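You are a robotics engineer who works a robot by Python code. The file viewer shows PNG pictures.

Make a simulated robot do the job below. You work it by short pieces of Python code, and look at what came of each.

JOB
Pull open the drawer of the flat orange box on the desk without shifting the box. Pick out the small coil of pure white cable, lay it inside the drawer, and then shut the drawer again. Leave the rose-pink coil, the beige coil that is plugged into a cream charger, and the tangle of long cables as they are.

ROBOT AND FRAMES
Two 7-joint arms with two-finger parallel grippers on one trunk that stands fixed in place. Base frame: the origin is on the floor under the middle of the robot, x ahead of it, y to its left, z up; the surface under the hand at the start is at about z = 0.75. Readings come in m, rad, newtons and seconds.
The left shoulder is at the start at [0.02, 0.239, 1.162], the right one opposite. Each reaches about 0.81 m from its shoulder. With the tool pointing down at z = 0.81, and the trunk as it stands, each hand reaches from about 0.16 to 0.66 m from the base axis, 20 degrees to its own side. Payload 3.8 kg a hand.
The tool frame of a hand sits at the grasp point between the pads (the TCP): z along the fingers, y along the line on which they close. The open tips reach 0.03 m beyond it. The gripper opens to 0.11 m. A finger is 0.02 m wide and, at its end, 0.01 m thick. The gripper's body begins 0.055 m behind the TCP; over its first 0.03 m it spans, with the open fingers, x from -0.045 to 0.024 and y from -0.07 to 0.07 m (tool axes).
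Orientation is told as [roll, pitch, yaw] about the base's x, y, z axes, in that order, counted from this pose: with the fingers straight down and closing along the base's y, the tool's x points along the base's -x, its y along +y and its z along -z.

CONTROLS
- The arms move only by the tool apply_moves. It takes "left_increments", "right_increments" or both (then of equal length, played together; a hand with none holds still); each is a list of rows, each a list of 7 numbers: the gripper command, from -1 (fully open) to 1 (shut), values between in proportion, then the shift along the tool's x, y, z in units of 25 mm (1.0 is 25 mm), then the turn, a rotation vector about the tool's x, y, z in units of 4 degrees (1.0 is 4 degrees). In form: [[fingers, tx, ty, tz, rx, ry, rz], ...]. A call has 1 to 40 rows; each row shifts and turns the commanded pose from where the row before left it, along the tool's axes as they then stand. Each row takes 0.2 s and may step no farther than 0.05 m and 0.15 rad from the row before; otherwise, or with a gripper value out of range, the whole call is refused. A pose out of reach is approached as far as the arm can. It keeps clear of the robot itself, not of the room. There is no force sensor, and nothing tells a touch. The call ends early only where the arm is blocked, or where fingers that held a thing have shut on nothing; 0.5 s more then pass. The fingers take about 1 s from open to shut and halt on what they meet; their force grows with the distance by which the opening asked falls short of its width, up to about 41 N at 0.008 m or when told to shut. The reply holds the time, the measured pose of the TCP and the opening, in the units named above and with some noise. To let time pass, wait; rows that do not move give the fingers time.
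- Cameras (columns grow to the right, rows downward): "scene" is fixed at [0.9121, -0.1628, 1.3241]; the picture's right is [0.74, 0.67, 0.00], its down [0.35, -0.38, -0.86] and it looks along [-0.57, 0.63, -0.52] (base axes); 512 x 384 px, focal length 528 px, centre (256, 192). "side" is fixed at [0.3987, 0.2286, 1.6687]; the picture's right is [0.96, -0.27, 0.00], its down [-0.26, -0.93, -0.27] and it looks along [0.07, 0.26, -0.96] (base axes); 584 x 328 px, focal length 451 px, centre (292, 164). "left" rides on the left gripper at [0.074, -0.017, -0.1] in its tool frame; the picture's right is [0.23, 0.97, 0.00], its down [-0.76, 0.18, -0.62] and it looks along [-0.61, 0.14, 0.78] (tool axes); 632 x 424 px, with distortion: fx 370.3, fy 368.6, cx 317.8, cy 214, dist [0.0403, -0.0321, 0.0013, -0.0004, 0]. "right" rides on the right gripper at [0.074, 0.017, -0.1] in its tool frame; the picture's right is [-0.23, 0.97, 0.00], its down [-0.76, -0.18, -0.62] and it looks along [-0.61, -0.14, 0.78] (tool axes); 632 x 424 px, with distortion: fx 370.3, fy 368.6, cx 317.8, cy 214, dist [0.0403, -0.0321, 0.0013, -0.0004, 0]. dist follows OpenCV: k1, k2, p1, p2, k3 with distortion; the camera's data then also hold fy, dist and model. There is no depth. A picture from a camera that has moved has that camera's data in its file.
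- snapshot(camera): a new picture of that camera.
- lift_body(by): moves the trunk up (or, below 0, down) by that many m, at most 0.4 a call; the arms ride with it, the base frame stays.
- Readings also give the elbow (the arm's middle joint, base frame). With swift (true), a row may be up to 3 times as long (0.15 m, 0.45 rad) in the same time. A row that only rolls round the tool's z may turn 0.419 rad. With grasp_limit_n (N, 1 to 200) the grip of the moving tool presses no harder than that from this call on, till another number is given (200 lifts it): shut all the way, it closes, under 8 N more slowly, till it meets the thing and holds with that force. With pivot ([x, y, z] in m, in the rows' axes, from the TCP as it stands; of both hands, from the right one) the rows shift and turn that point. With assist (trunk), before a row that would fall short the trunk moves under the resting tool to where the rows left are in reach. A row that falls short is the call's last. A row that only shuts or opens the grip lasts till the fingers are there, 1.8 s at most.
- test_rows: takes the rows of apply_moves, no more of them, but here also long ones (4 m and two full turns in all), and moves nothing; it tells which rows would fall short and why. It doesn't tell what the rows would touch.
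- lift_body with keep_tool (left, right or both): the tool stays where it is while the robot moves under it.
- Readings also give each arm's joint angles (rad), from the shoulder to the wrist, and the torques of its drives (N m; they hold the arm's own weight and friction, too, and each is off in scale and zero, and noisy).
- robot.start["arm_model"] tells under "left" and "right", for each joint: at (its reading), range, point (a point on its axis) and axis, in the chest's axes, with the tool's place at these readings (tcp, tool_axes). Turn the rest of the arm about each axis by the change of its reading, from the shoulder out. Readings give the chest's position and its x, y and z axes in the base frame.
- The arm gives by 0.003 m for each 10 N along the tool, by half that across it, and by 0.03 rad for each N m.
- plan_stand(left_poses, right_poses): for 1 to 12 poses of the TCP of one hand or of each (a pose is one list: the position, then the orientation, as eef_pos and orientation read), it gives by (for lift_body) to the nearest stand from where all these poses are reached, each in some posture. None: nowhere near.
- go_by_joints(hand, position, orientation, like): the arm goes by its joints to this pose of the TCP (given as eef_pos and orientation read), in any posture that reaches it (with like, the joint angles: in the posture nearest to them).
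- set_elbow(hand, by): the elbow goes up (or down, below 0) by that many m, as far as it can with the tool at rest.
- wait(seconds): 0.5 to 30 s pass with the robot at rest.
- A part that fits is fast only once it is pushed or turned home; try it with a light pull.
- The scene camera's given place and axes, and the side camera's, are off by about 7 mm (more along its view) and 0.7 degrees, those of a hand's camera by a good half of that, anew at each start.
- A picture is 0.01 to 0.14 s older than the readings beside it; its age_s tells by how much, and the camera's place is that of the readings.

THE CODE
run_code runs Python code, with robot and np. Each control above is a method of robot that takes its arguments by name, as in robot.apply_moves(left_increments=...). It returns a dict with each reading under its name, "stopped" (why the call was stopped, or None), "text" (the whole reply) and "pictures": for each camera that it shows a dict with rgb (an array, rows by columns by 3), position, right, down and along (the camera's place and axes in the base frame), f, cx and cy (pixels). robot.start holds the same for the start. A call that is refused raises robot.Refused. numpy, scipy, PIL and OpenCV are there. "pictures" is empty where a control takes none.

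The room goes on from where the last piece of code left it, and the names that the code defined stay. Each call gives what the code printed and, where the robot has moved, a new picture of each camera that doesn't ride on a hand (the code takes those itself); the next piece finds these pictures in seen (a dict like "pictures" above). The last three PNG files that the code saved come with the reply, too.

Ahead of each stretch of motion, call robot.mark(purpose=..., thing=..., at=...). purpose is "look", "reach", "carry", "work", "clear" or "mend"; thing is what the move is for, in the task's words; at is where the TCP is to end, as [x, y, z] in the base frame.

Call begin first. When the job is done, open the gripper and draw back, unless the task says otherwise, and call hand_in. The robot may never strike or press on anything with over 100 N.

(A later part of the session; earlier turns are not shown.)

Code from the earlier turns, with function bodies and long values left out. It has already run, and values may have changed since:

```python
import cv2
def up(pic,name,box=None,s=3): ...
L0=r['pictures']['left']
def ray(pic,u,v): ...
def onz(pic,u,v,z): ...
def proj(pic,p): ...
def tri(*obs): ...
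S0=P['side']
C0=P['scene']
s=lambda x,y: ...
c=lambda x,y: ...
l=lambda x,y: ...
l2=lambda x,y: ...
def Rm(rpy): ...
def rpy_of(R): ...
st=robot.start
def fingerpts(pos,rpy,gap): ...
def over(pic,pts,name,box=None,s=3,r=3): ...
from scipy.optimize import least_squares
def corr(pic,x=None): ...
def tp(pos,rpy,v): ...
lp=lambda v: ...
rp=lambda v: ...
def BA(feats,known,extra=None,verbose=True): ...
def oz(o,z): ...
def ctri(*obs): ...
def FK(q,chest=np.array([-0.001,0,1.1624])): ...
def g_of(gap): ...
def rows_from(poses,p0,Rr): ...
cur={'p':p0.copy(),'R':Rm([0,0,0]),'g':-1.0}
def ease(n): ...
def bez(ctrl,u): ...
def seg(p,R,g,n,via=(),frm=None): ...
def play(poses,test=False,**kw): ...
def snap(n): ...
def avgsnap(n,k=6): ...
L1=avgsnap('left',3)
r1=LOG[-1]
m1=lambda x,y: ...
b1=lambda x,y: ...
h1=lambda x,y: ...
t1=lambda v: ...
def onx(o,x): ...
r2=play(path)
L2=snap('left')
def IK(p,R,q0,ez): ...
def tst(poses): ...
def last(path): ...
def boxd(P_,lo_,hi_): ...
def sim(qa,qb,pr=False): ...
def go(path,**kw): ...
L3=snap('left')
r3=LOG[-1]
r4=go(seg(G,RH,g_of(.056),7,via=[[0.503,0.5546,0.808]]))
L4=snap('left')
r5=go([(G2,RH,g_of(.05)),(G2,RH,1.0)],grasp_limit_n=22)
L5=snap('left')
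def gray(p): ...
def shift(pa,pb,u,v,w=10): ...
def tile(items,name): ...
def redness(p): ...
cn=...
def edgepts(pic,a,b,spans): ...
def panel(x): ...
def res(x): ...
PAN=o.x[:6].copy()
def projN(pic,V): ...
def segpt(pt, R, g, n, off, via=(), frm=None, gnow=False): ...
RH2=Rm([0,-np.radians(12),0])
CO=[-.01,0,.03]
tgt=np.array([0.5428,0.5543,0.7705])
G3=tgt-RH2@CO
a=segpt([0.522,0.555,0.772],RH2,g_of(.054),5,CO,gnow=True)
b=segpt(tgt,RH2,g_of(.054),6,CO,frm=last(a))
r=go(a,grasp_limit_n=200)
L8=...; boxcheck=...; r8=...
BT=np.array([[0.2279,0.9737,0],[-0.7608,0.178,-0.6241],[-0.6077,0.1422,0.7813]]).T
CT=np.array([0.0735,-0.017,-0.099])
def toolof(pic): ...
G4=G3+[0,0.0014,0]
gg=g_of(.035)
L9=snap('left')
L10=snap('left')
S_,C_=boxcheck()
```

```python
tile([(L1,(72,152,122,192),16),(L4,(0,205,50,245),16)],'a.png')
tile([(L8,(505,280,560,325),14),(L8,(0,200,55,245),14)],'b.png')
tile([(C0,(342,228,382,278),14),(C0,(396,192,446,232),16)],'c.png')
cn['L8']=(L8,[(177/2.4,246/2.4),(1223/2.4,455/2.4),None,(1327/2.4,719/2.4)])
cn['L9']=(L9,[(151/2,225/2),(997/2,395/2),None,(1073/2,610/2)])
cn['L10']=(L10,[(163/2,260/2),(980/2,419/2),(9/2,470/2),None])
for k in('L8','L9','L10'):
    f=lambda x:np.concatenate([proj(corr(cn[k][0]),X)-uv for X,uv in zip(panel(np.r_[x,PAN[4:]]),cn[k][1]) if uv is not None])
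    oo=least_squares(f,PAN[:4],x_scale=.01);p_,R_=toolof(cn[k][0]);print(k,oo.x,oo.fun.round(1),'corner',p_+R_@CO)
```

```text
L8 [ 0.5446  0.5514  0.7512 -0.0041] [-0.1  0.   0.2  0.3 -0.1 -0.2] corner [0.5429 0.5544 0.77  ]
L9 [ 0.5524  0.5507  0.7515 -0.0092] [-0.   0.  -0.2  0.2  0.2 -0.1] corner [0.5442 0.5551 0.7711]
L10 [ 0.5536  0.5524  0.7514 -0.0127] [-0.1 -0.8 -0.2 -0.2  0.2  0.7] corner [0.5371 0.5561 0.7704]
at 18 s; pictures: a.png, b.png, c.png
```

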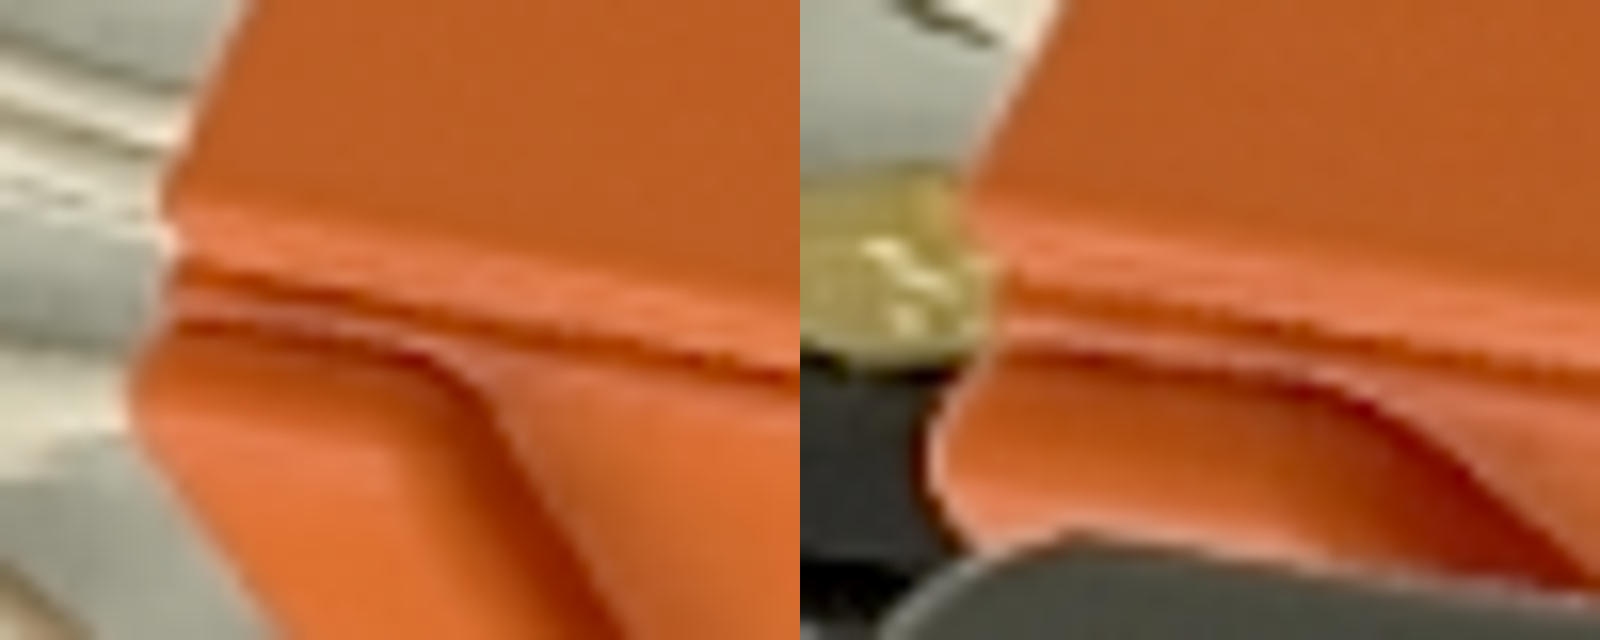

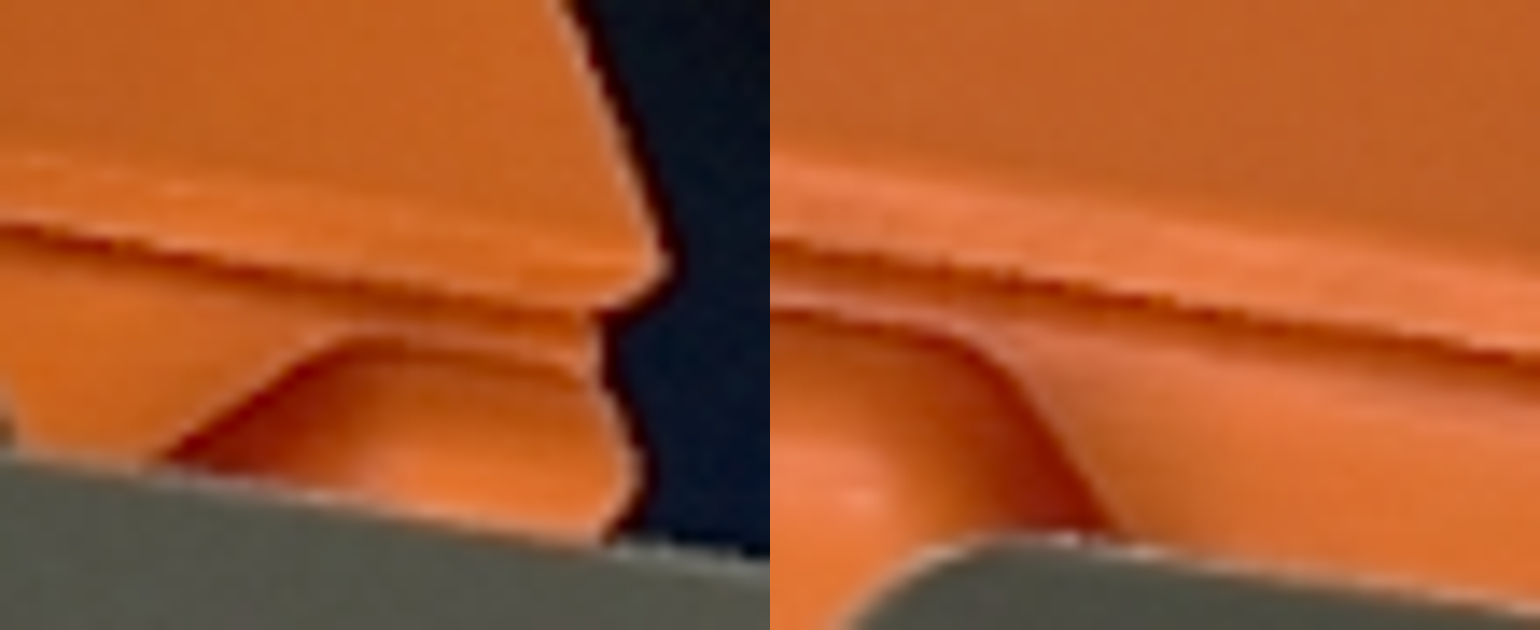

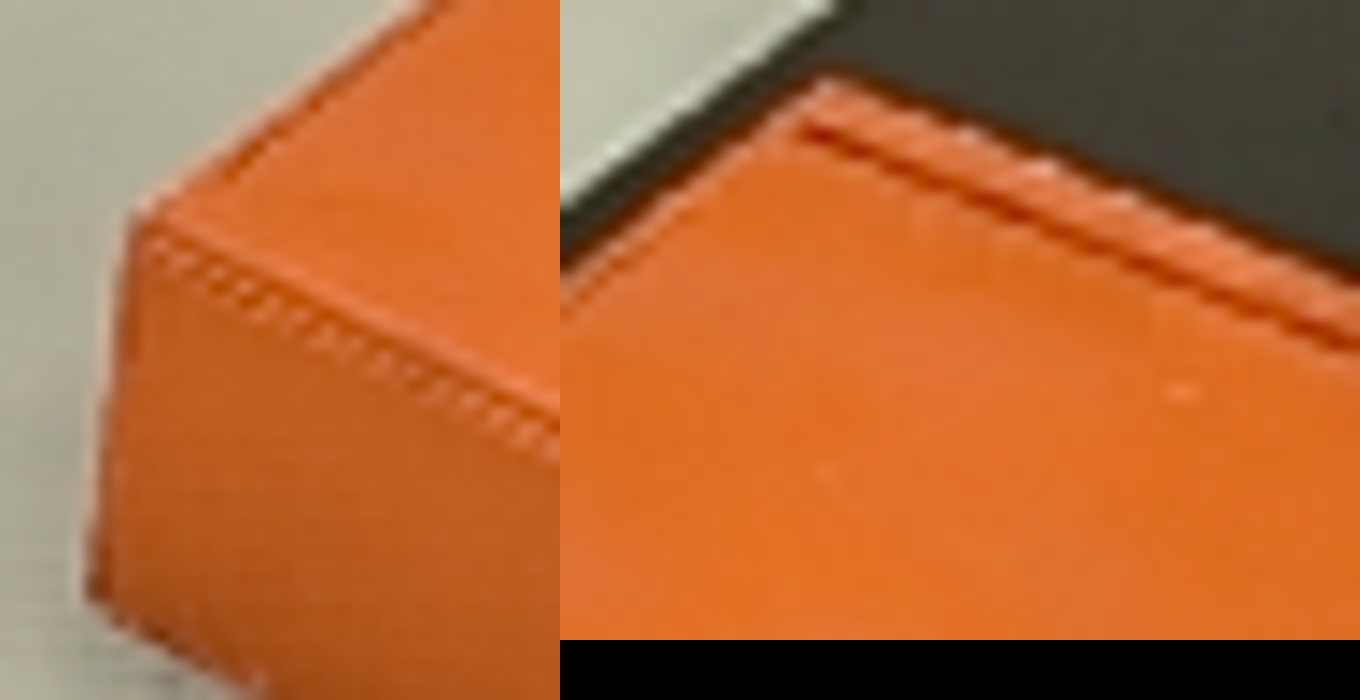

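```python
S10=snap('side');C10=snap('scene')
RE=[.01,0,.03];RT=Rm([0,-np.radians(35),0]);cur['g']=gg
print(cur['p']+cur['R']@RE)
e0=np.array([0.5575,0.551,0.8125])
a=segpt(e0,RT,gg,10,RE,via=[[0.510,0.555,0.826],[0.554,0.551,0.840]])
print(np.array([np.r_[p+R@RE,p+R@CO] for p,R,g in a]))
robot.mark(purpose='mend',thing='drawer: take it by the top edge of its front, as the tapered pull slips',at=(e0-RT@RE).tolist())
r11=go(a)
L11=snap('left');f2=fingerpts(r11['left_eef_pos'],r11['left_orientation'],r11['left_finger_gap']);print(np.array(f2))
over(corr(L11),f2+list(panel(np.r_[.5536,.5515,.7514,-.011,PAN[4:]])),'a.png',None,2.4)
tile([(L11,(225,80,415,210),8)],'b.png')
C11=snap('scene');tile([(C11,(345,175,435,265),12)],'c.png')
```

```text
[0.5172 0.5553 0.7662]
[[0.5167 0.5553 0.7711 0.5362 0.5553 0.7755]
 [0.5165 0.5551 0.7834 0.5359 0.5551 0.7883]
 [0.5188 0.5547 0.7986 0.5379 0.5547 0.8044]
 [0.5246 0.5539 0.8125 0.5434 0.5539 0.8194]
 [0.5333 0.553  0.8221 0.5517 0.553  0.8301]
 [0.5427 0.5522 0.8259 0.5606 0.5521 0.835 ]
 [0.5505 0.5515 0.8245 0.5678 0.5515 0.8345]
 [0.5552 0.5511 0.8197 0.572  0.5511 0.8305]
 [0.5571 0.551  0.8147 0.5736 0.551  0.826 ]
 [0.5575 0.551  0.8125 0.5739 0.551  0.824 ]]
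stopped None t 20.1 pos [0.5484, 0.5523, 0.8433] cmd [0.5485 0.551  0.8428] ori [-0.003, -0.608, 0.003] [-0.     -0.6109  0.    ] gap 0.0346
 q [0.51, 0.869, -0.215, 1.183, 0.969, -1.066, -0.183] tau [7.82, 15.97, 3.78, 3.27, 0.04, 0.76, -0.02] elbow [0.1491, 0.4806, 0.9903] chest [-0.0005, 0.0008, 1.1602] []
[[0.5738 0.535  0.8244]
 [0.5738 0.525  0.8245]
 [0.5574 0.5349 0.813 ]
 [0.5574 0.5249 0.813 ]
 [0.5737 0.5696 0.8243]
 [0.5737 0.5796 0.8243]
 [0.5573 0.5695 0.8129]
 [0.5573 0.5795 0.8129]]
at 20 s; pictures: scene, side, a.png, b.png, c.png
```

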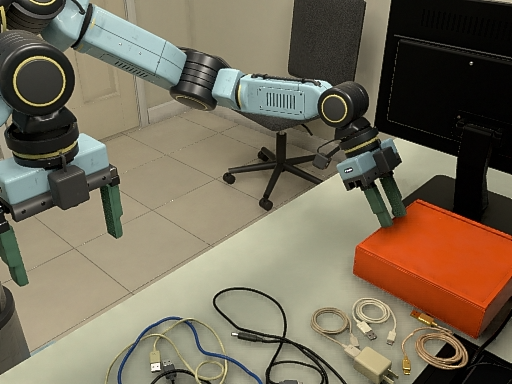

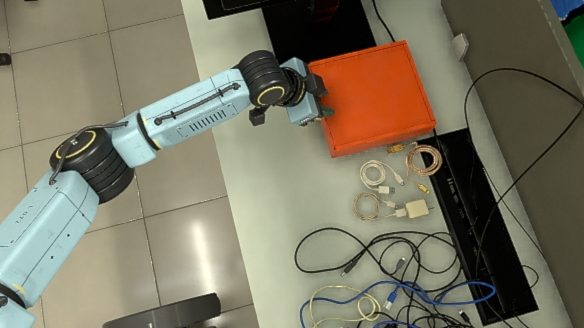

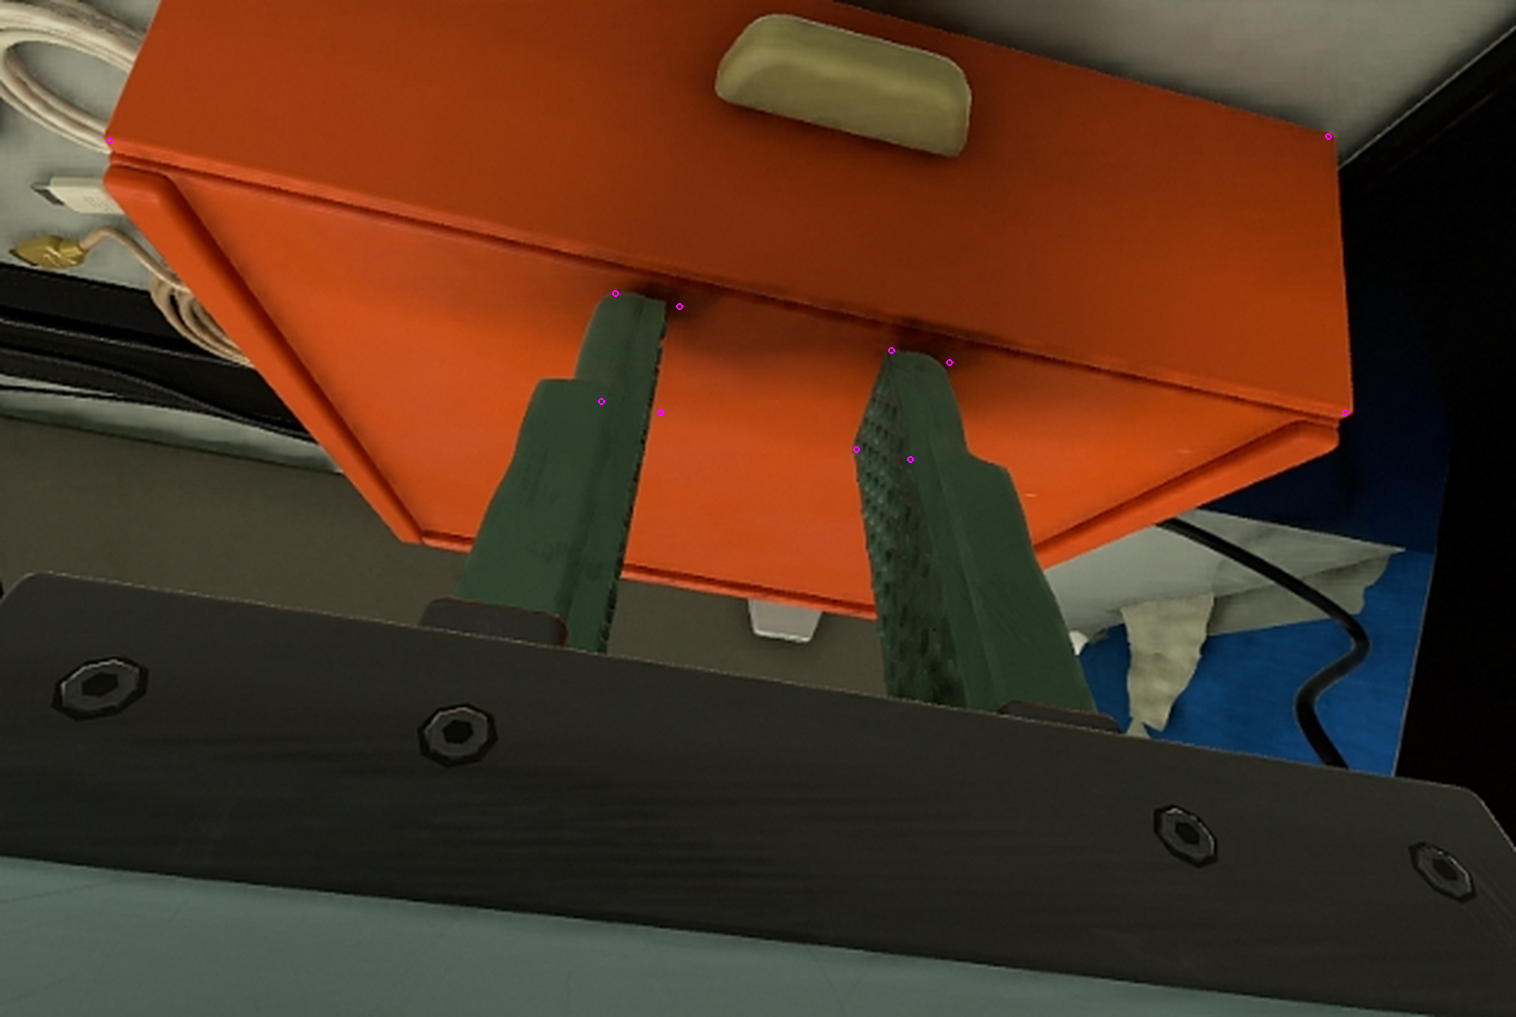

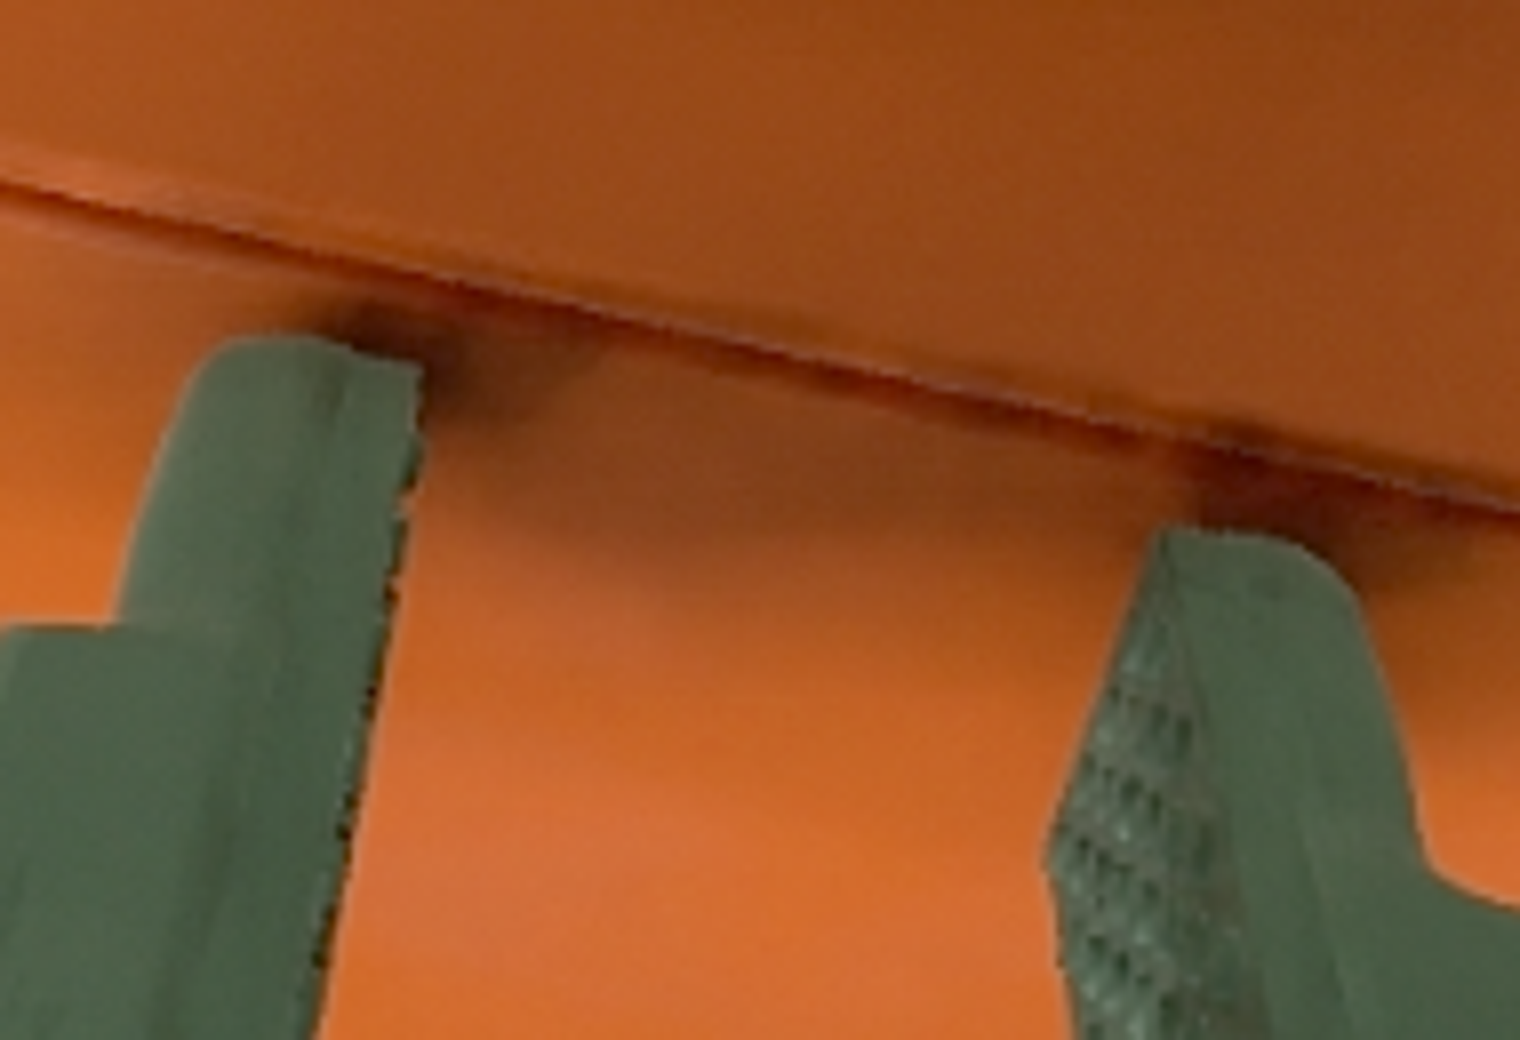

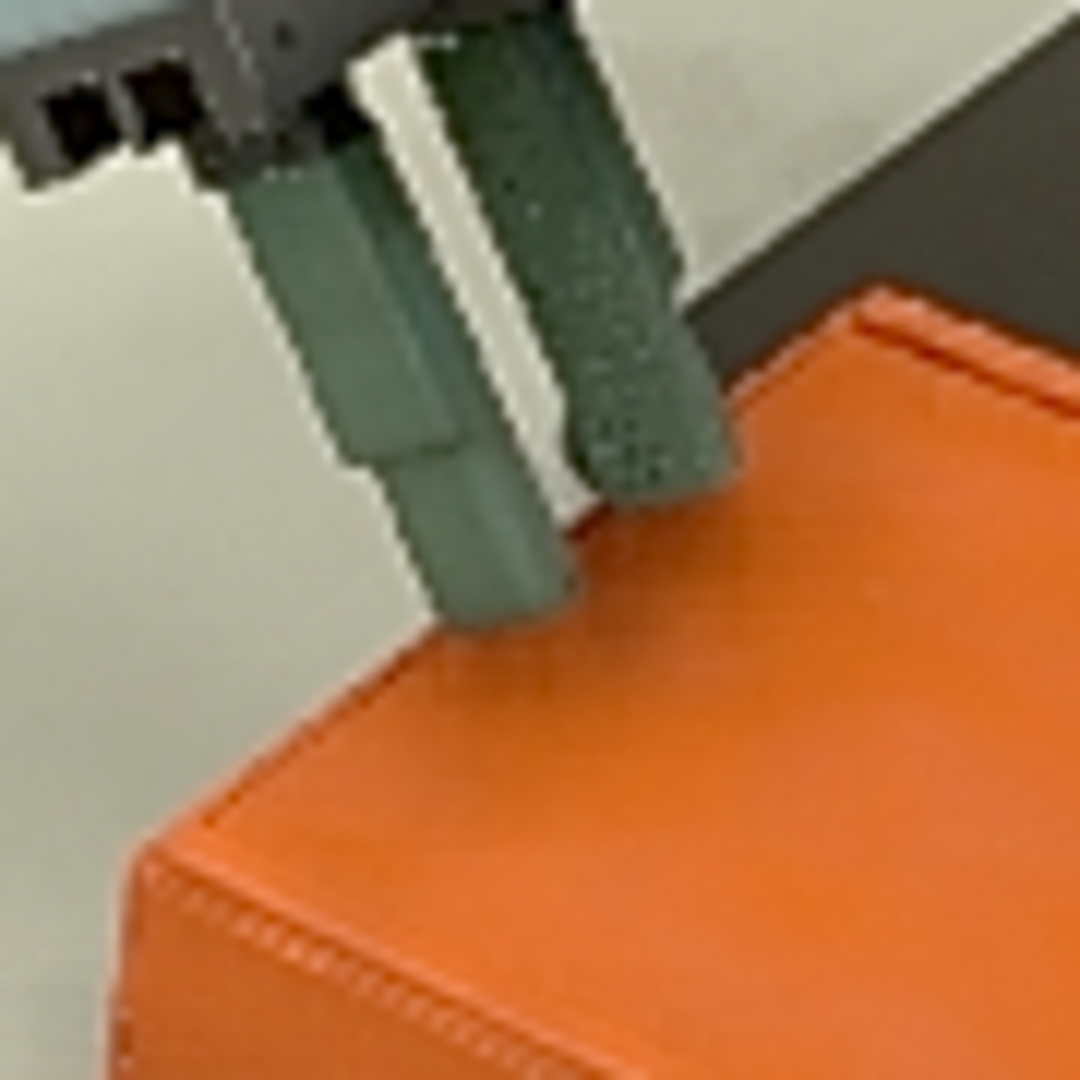

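```python
robot.mark(purpose='work',thing='drawer of the orange box: pull it open by the top edge of its front',at=[0.42,0.551,0.82])
r12=go(segpt([0.5570,0.551,0.8060],RT,gg,3,RE))
L12=snap('left');tile([(L12,(225,40,415,170),7)],'a.png')
print(np.array(r12['left_eef_pos'])+Rm(r12['left_orientation'])@RE)
r13=go(segpt([0.5470,0.551,0.8058],RT,gg,5,RE))
print(np.array(r13['left_eef_pos'])+Rm(r13['left_orientation'])@RE)
L13=snap('left');up(L13,'b.png',None,2.4)
S_,C_=boxcheck((S10,C10));up(C_,'c.png',(320,170,512,345),6)
```

```text
stopped None t 20.8 pos [0.5467, 0.5512, 0.8428] cmd [0.548  0.551  0.8363] ori [0.0, -0.621, 0.003] [-0.     -0.6109  0.    ] gap 0.0346
 q [0.501, 0.867, -0.211, 1.182, 0.969, -1.052, -0.187] tau [4.05, 10.92, 2.0, 1.79, 0.01, -0.55, -0.14] elbow [0.1482, 0.4808, 0.9918] chest [-0.0007, -0.0007, 1.1623] []
[0.556  0.5512 0.8126]
stopped None t 22.1 pos [0.5393, 0.552, 0.8413] cmd [0.538  0.551  0.8361] ori [-0.001, -0.622, 0.005] [-0.     -0.6109  0.    ] gap 0.0346
 q [0.45, 0.888, -0.188, 1.232, 0.981, -1.045, -0.166] tau [3.77, 13.95, 1.9, 1.01, -0.18, -1.34, -0.27] elbow [0.137, 0.4885, 0.9873] chest [-0.0003, -0.0006, 1.1622] []
[0.5487 0.552  0.8111]
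side [('bl', array([-0.24,  0.19,  0.92])), ('br', array([-0.27, -0.42,  0.92])), ('fl', array([ 2.8 , -1.02,  0.77])), ('fr', array([-3.08,  0.98,  0.98]))]
scene [('br', array([-5.33, -2.26,  0.98])), ('brb', array([-2.73, -1.81,  0.93])), ('frb', array([-3.68, -1.63,  0.99]))]
at 22 s; pictures: scene, side, a.png, b.png, c.png
```

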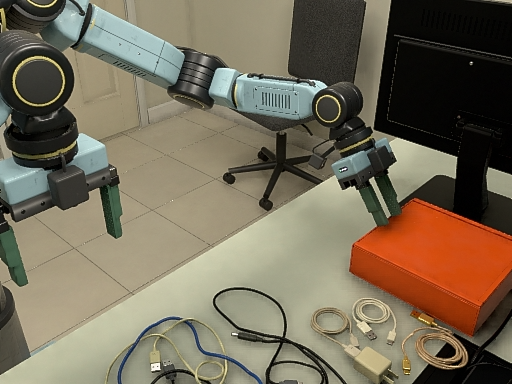

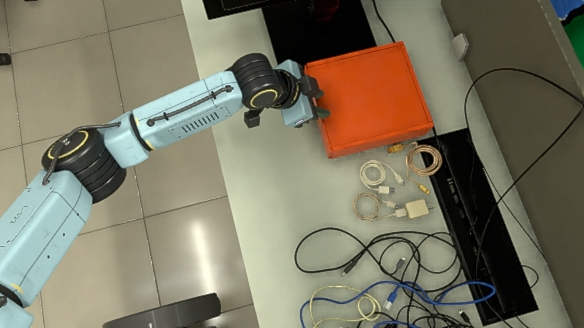

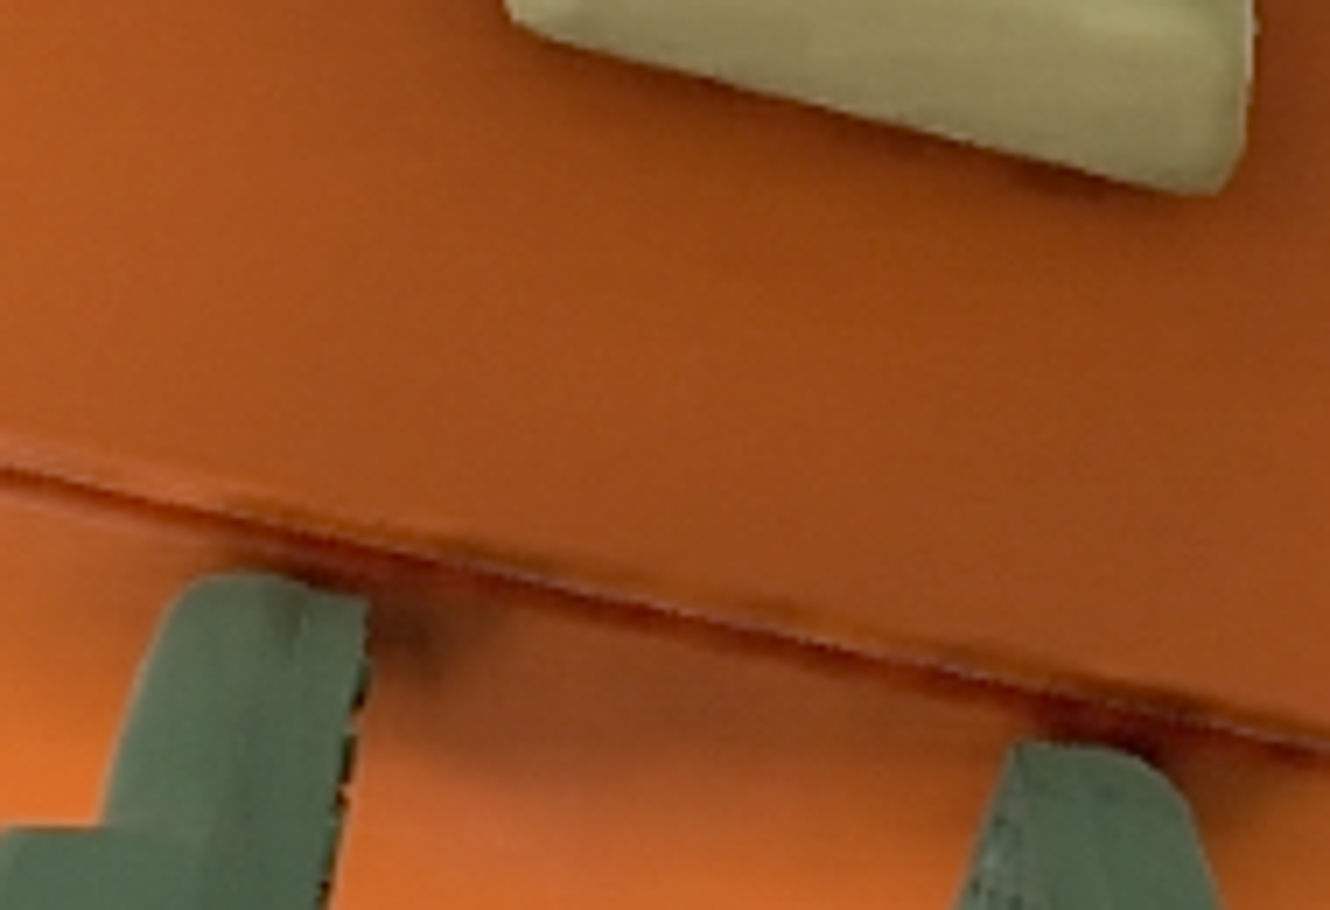

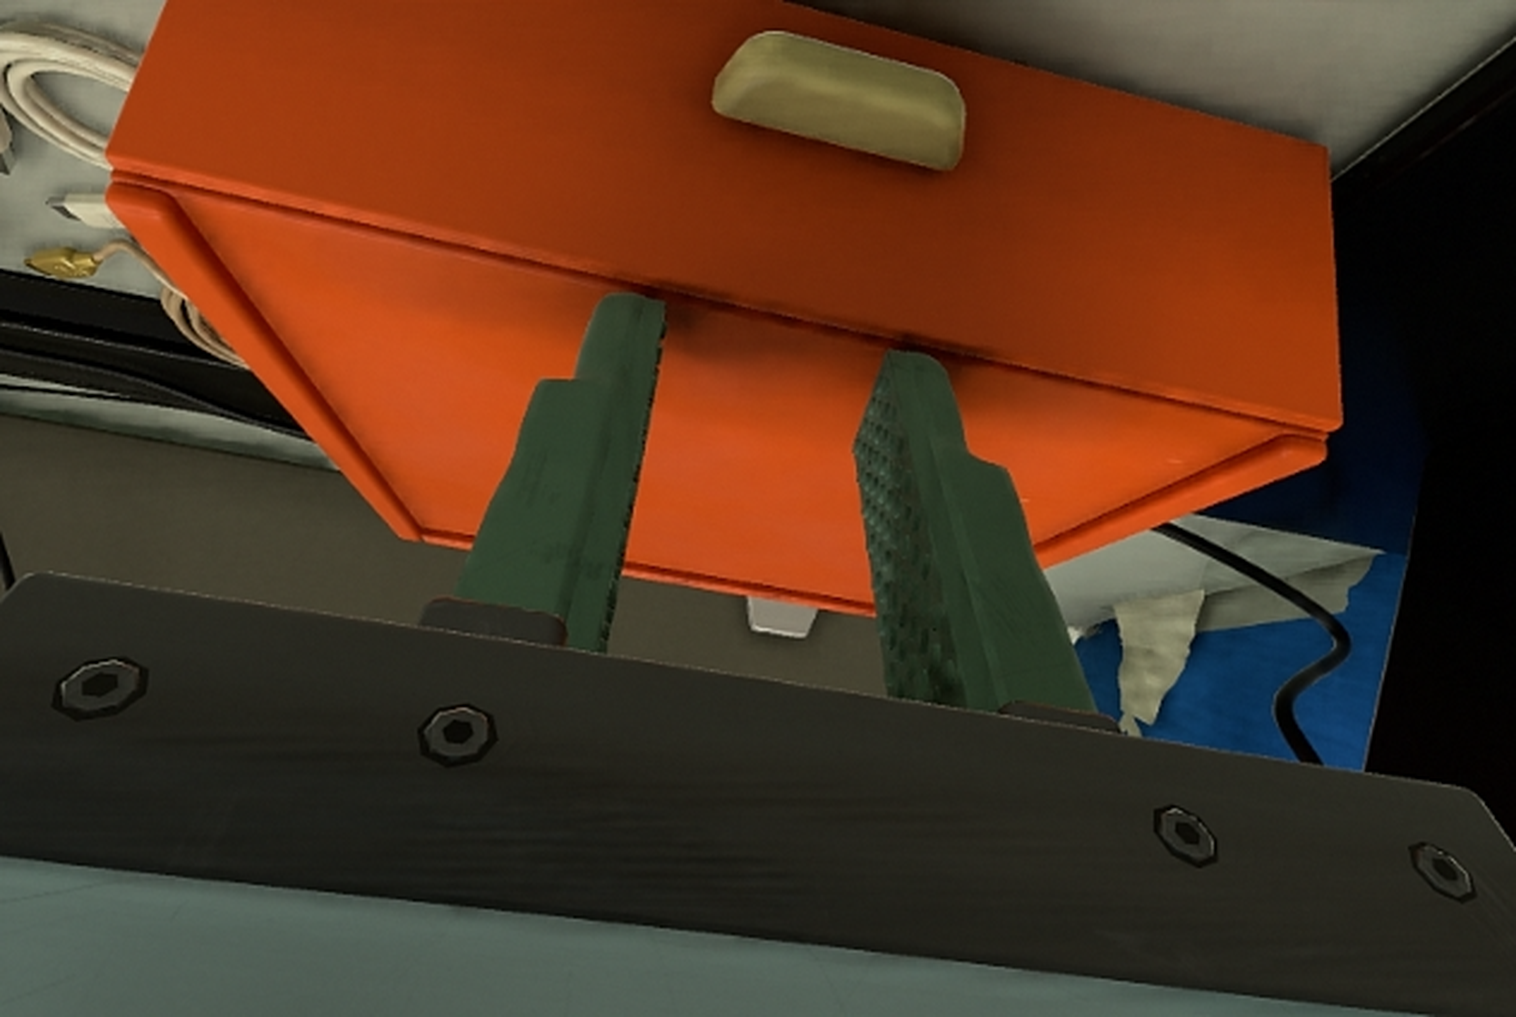

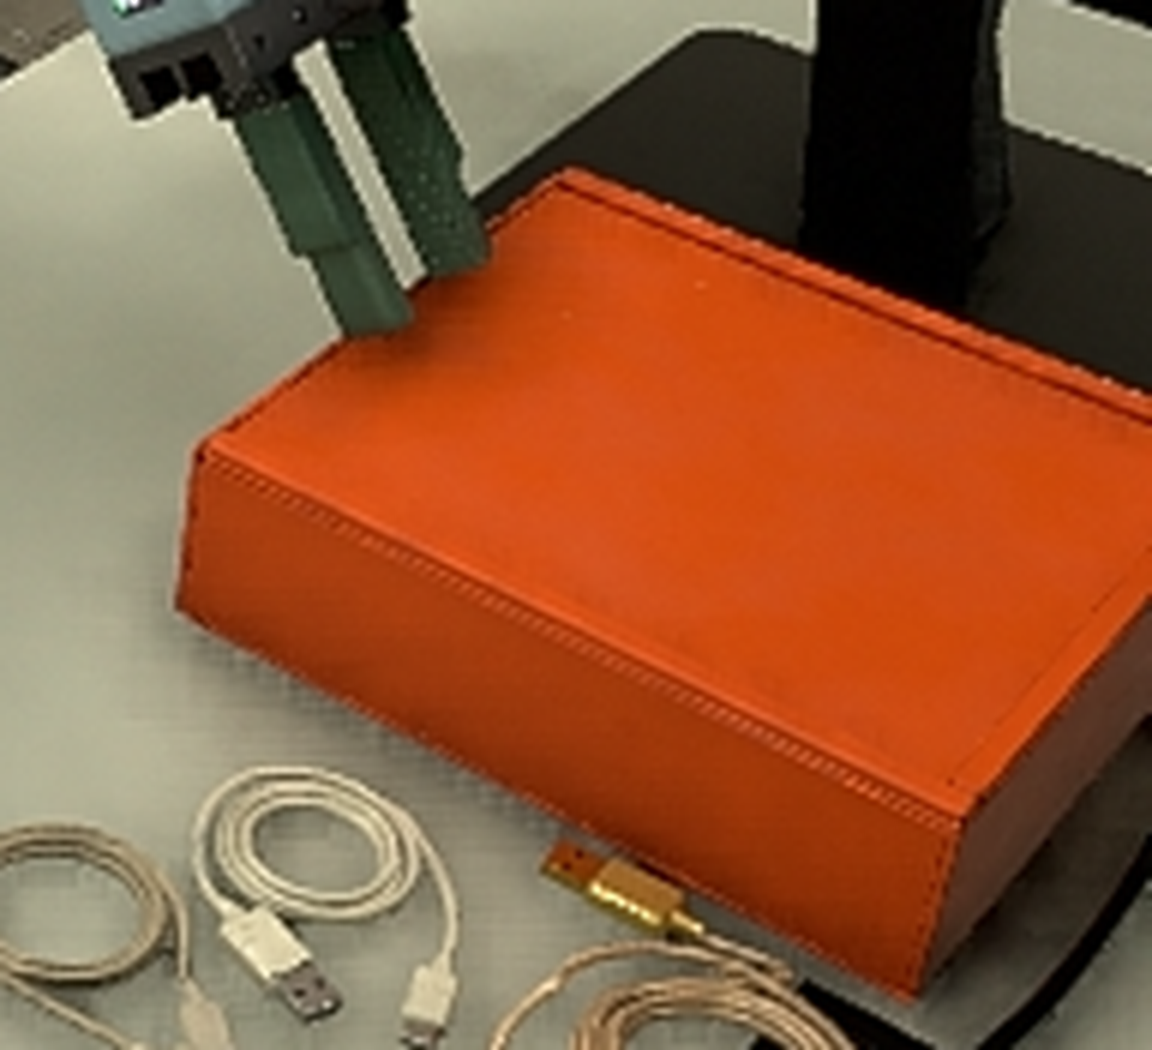

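```python
S13=snap('side');C13=snap('scene');L13=snap('left')
def track(pa,pb,uvs,win=21):
    ga=np.clip(np.asarray(pa['rgb'],float)[...,0],0,255).astype(np.uint8);gb=np.clip(np.asarray(pb['rgb'],float)[...,0],0,255).astype(np.uint8)
    p1,stt,err=cv2.calcOpticalFlowPyrLK(ga,gb,np.float32(uvs).reshape(-1,1,2)-.5,None,winSize=(win,win),maxLevel=2,criteria=(3,50,1e-3))
    return p1[:,0]+.5
uv11=np.array([(105,137),(1337,136),(1353,412),(716,92),(960,155),(410,543),(1030,494)])/2.4
X11=np.array([onx((L11,*u),0.5536) for u in uv11[:3]]+[onx((L11,*u),0.5520) for u in uv11[3:5]]+[onx((L11,*uv11[5]),0.767),oz((L11,*uv11[6]),0.8105)]);print(X11)
for nm,pic in(('L11',L11),('L12',L12),('L13',L13)):
    uv=track(L11,pic,uv11)
    f=lambda e:np.concatenate([proj(corr(corr(L11,e)),X)-u for X,u in zip(X11,uv)])
    oo=least_squares(f,np.zeros(6),x_scale=.01);p_,R_=toolof(corr(L11,oo.x));print(nm,'rear edge in box frame',p_+R_@RE,oo.fun.round(1))
cuv=[(350,270),(478,305),(470,334),(412,198),(434.6,216.4)];suv=[(401,42),(432,123),(424,134),(328,158)]
def boxshift():
    S_=snap('side');C_=snap('scene')
    for ref,pic,uvs,zs_ in((C0,C_,cuv,(.753,.811,.753,.811,.811)),(S0,S_,suv,(.811,.811,.753,.753))):
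        t=track(ref,pic,uvs,15)
        print(ref['cam'],'mm',[np.round((oz((ref,*b_),z)-oz((ref,*a_),z))[:2]*1000,1).tolist() for a_,b_,z in zip(uvs,t,zs_)])
    return S_,C_
boxshift()
tile([(L12,(235,105,295,145),12),(L13,(235,105,295,145),12)],'a.png')
tile([(L12,(350,125,410,165),12),(L13,(350,125,410,165),12)],'b.png')
tile([(L11,(30,45,90,100),12),(L13,(30,45,90,100),12)],'c.png')
```

```text
[[0.5536 0.4523 0.8075]
 [0.5536 0.6501 0.7518]
 [0.5536 0.6496 0.8088]
 [0.552  0.5347 0.7765]
 [0.552  0.5765 0.7773]
 [0.767  0.4546 0.8147]
 [0.6143 0.6215 0.8105]]
L11 rear edge in box frame [0.5558 0.5516 0.8132] [-0. -0. -0.  0. -0. -0.  0.  0.  0.  0.  0. -0.  0. -0.]
L12 rear edge in box frame [0.5557 0.5516 0.8122] [-0.3  0.6 -0.2  0.2 -0.4 -0.4  0.5 -1.1  0.4 -0.2  0.5 -0.2 -0.3  1.2]
L13 rear edge in box frame [0.5539 0.5516 0.8117] [ 0.1  0.5 -0.1 -0.7  0.  -0.6  0.1 -0.9  1.   0.1  0.4 -0.3 -1.9  2. ]
scene mm [[8.9, -1.1], [2.4, -1.6], [2.7, -0.3], [1.9, -1.2], [-0.7, -0.3]]
side mm [[0.5, -1.4], [1.1, -2.4], [3.7, -0.4], [0.9, 1.8]]
at 22 s; pictures: a.png, b.png, c.png
```

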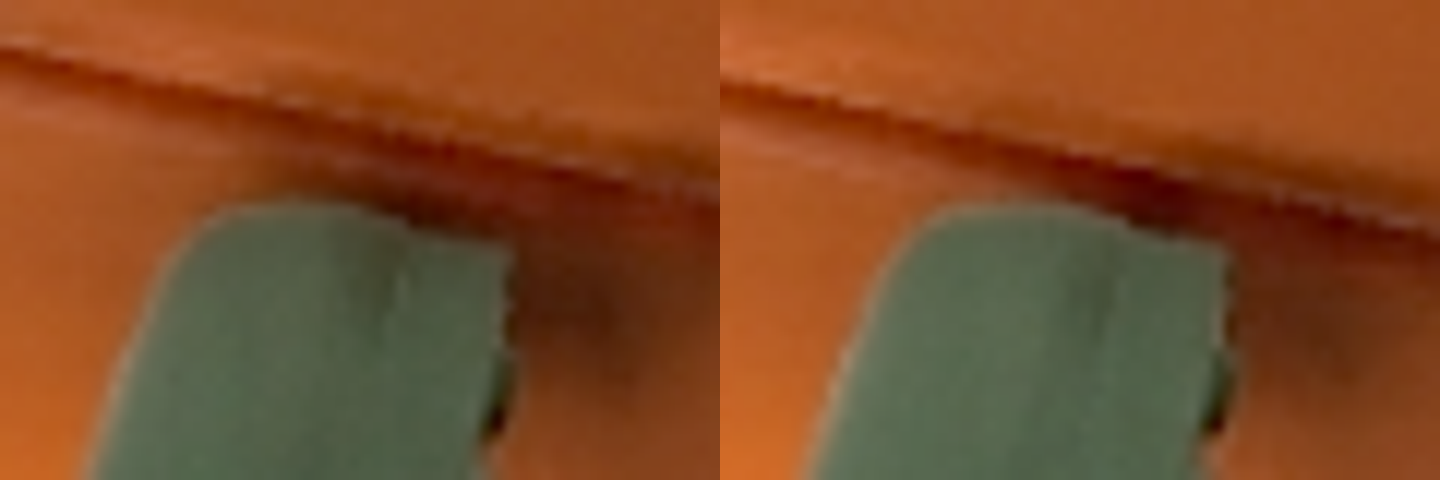

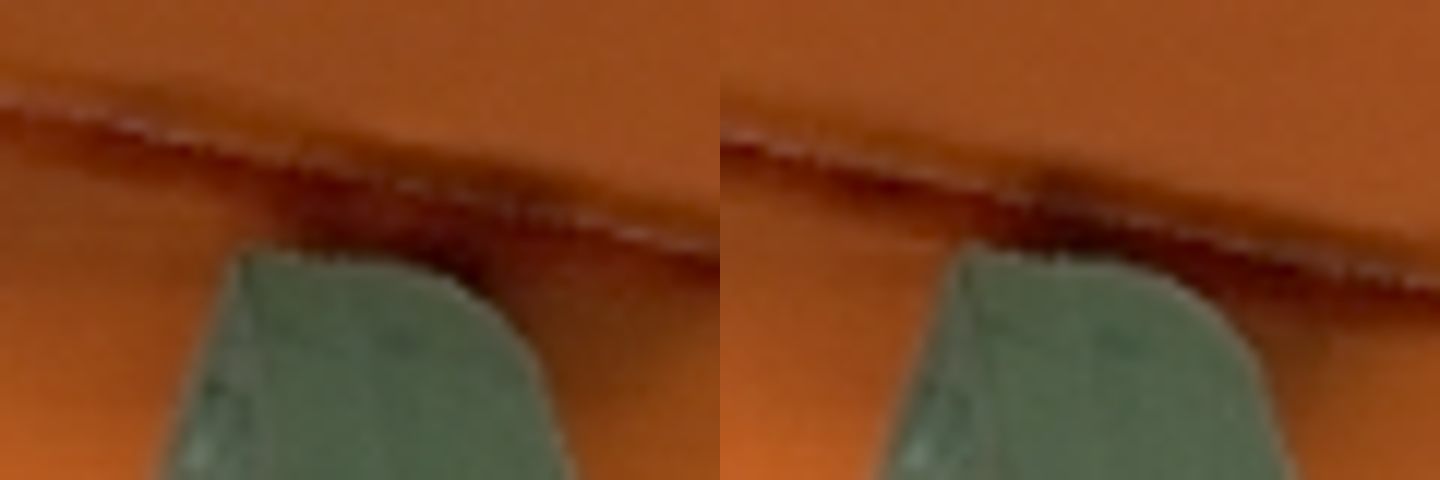

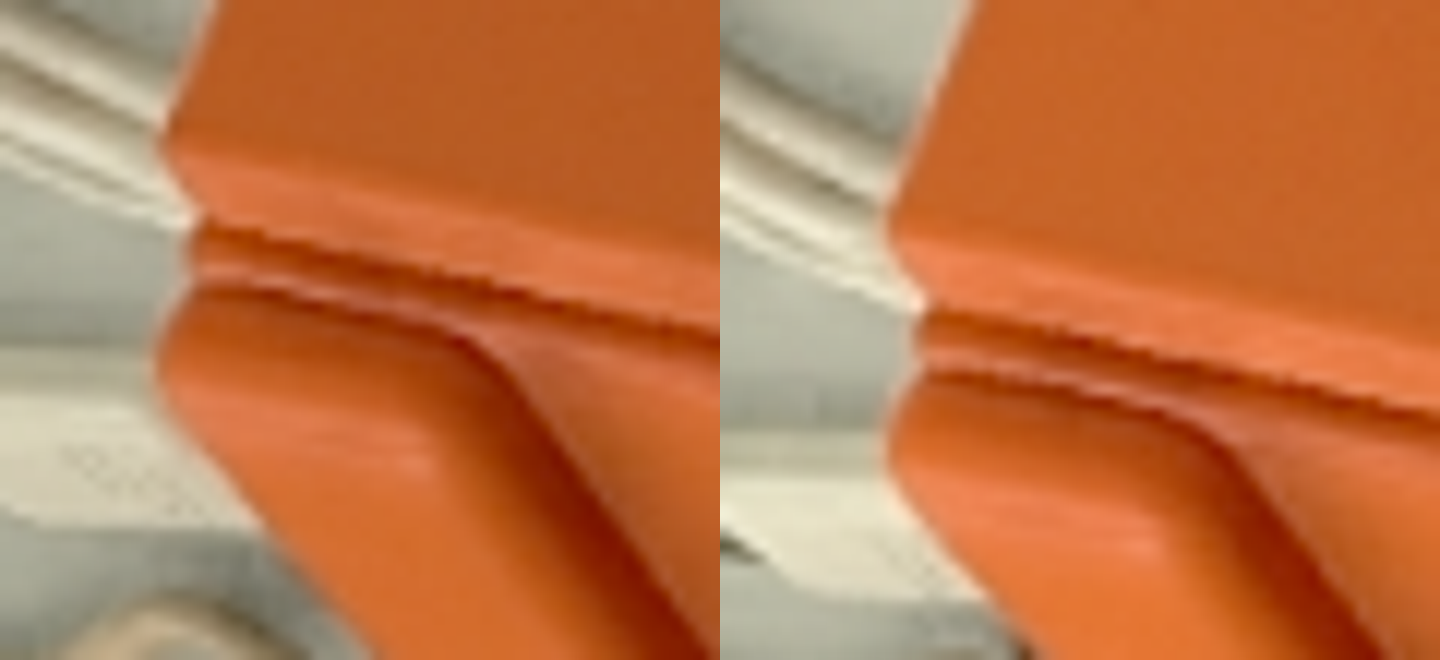

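```python
p_,R_=toolof(L13);print('cam tip',p_+R_@RE)
robot.mark(purpose='mend',thing='drawer: move the fingertips from the lid onto the top edge of its front',at=(np.array([0.5458,0.551,0.809])-RT@RE).tolist())
def ptrows(lst,R,g,off): return [(np.array(p)-R@off,R,g) for p in lst]
r14=go(ptrows([[0.5478,0.551,0.8105],[0.5478,0.551,0.8135],[0.5458,0.551,0.8135],[0.5456,0.551,0.811],[0.5456,0.551,0.8085]],RT,gg,RE))
def tipinfo(r,off=RE):
    L_=snap('left');p_,R_=toolof(L_);print('tip read',np.array(r['left_eef_pos'])+Rm(r['left_orientation'])@off,'cam',p_+R_@off);return L_
L14=tipinfo(r14)
tile([(L14,(225,75,415,185),8)],'a.png')
S_,C_=boxshift();tile([(C_,(360,195,410,245),16),(C13,(360,195,410,245),16)],'b.png')
```

```text
cam tip [0.5471 0.5517 0.8108]
stopped None t 23.3 pos [0.5369, 0.5515, 0.8417] cmd [0.5366 0.551  0.8388] ori [0.0, -0.613, 0.001] [ 0.     -0.6109  0.    ] gap 0.0344
 q [0.45, 0.892, -0.192, 1.237, 0.977, -1.058, -0.159] tau [5.9, 13.56, 3.51, 2.72, -0.03, 0.44, -0.12] elbow [0.1342, 0.487, 0.9869] chest [-0.0004, -0.0004, 1.1622] []
tip read [0.546  0.5515 0.8114] cam [0.5453 0.5512 0.8107]
scene mm [[8.8, -0.7], [2.3, -1.8], [2.9, -0.3], [1.8, -1.3], [-0.8, -0.4]]
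side mm [[0.6, -1.5], [1.1, -2.1], [3.3, -0.3], [0.2, 1.2]]
at 23 s; pictures: scene, side, a.png, b.png
```

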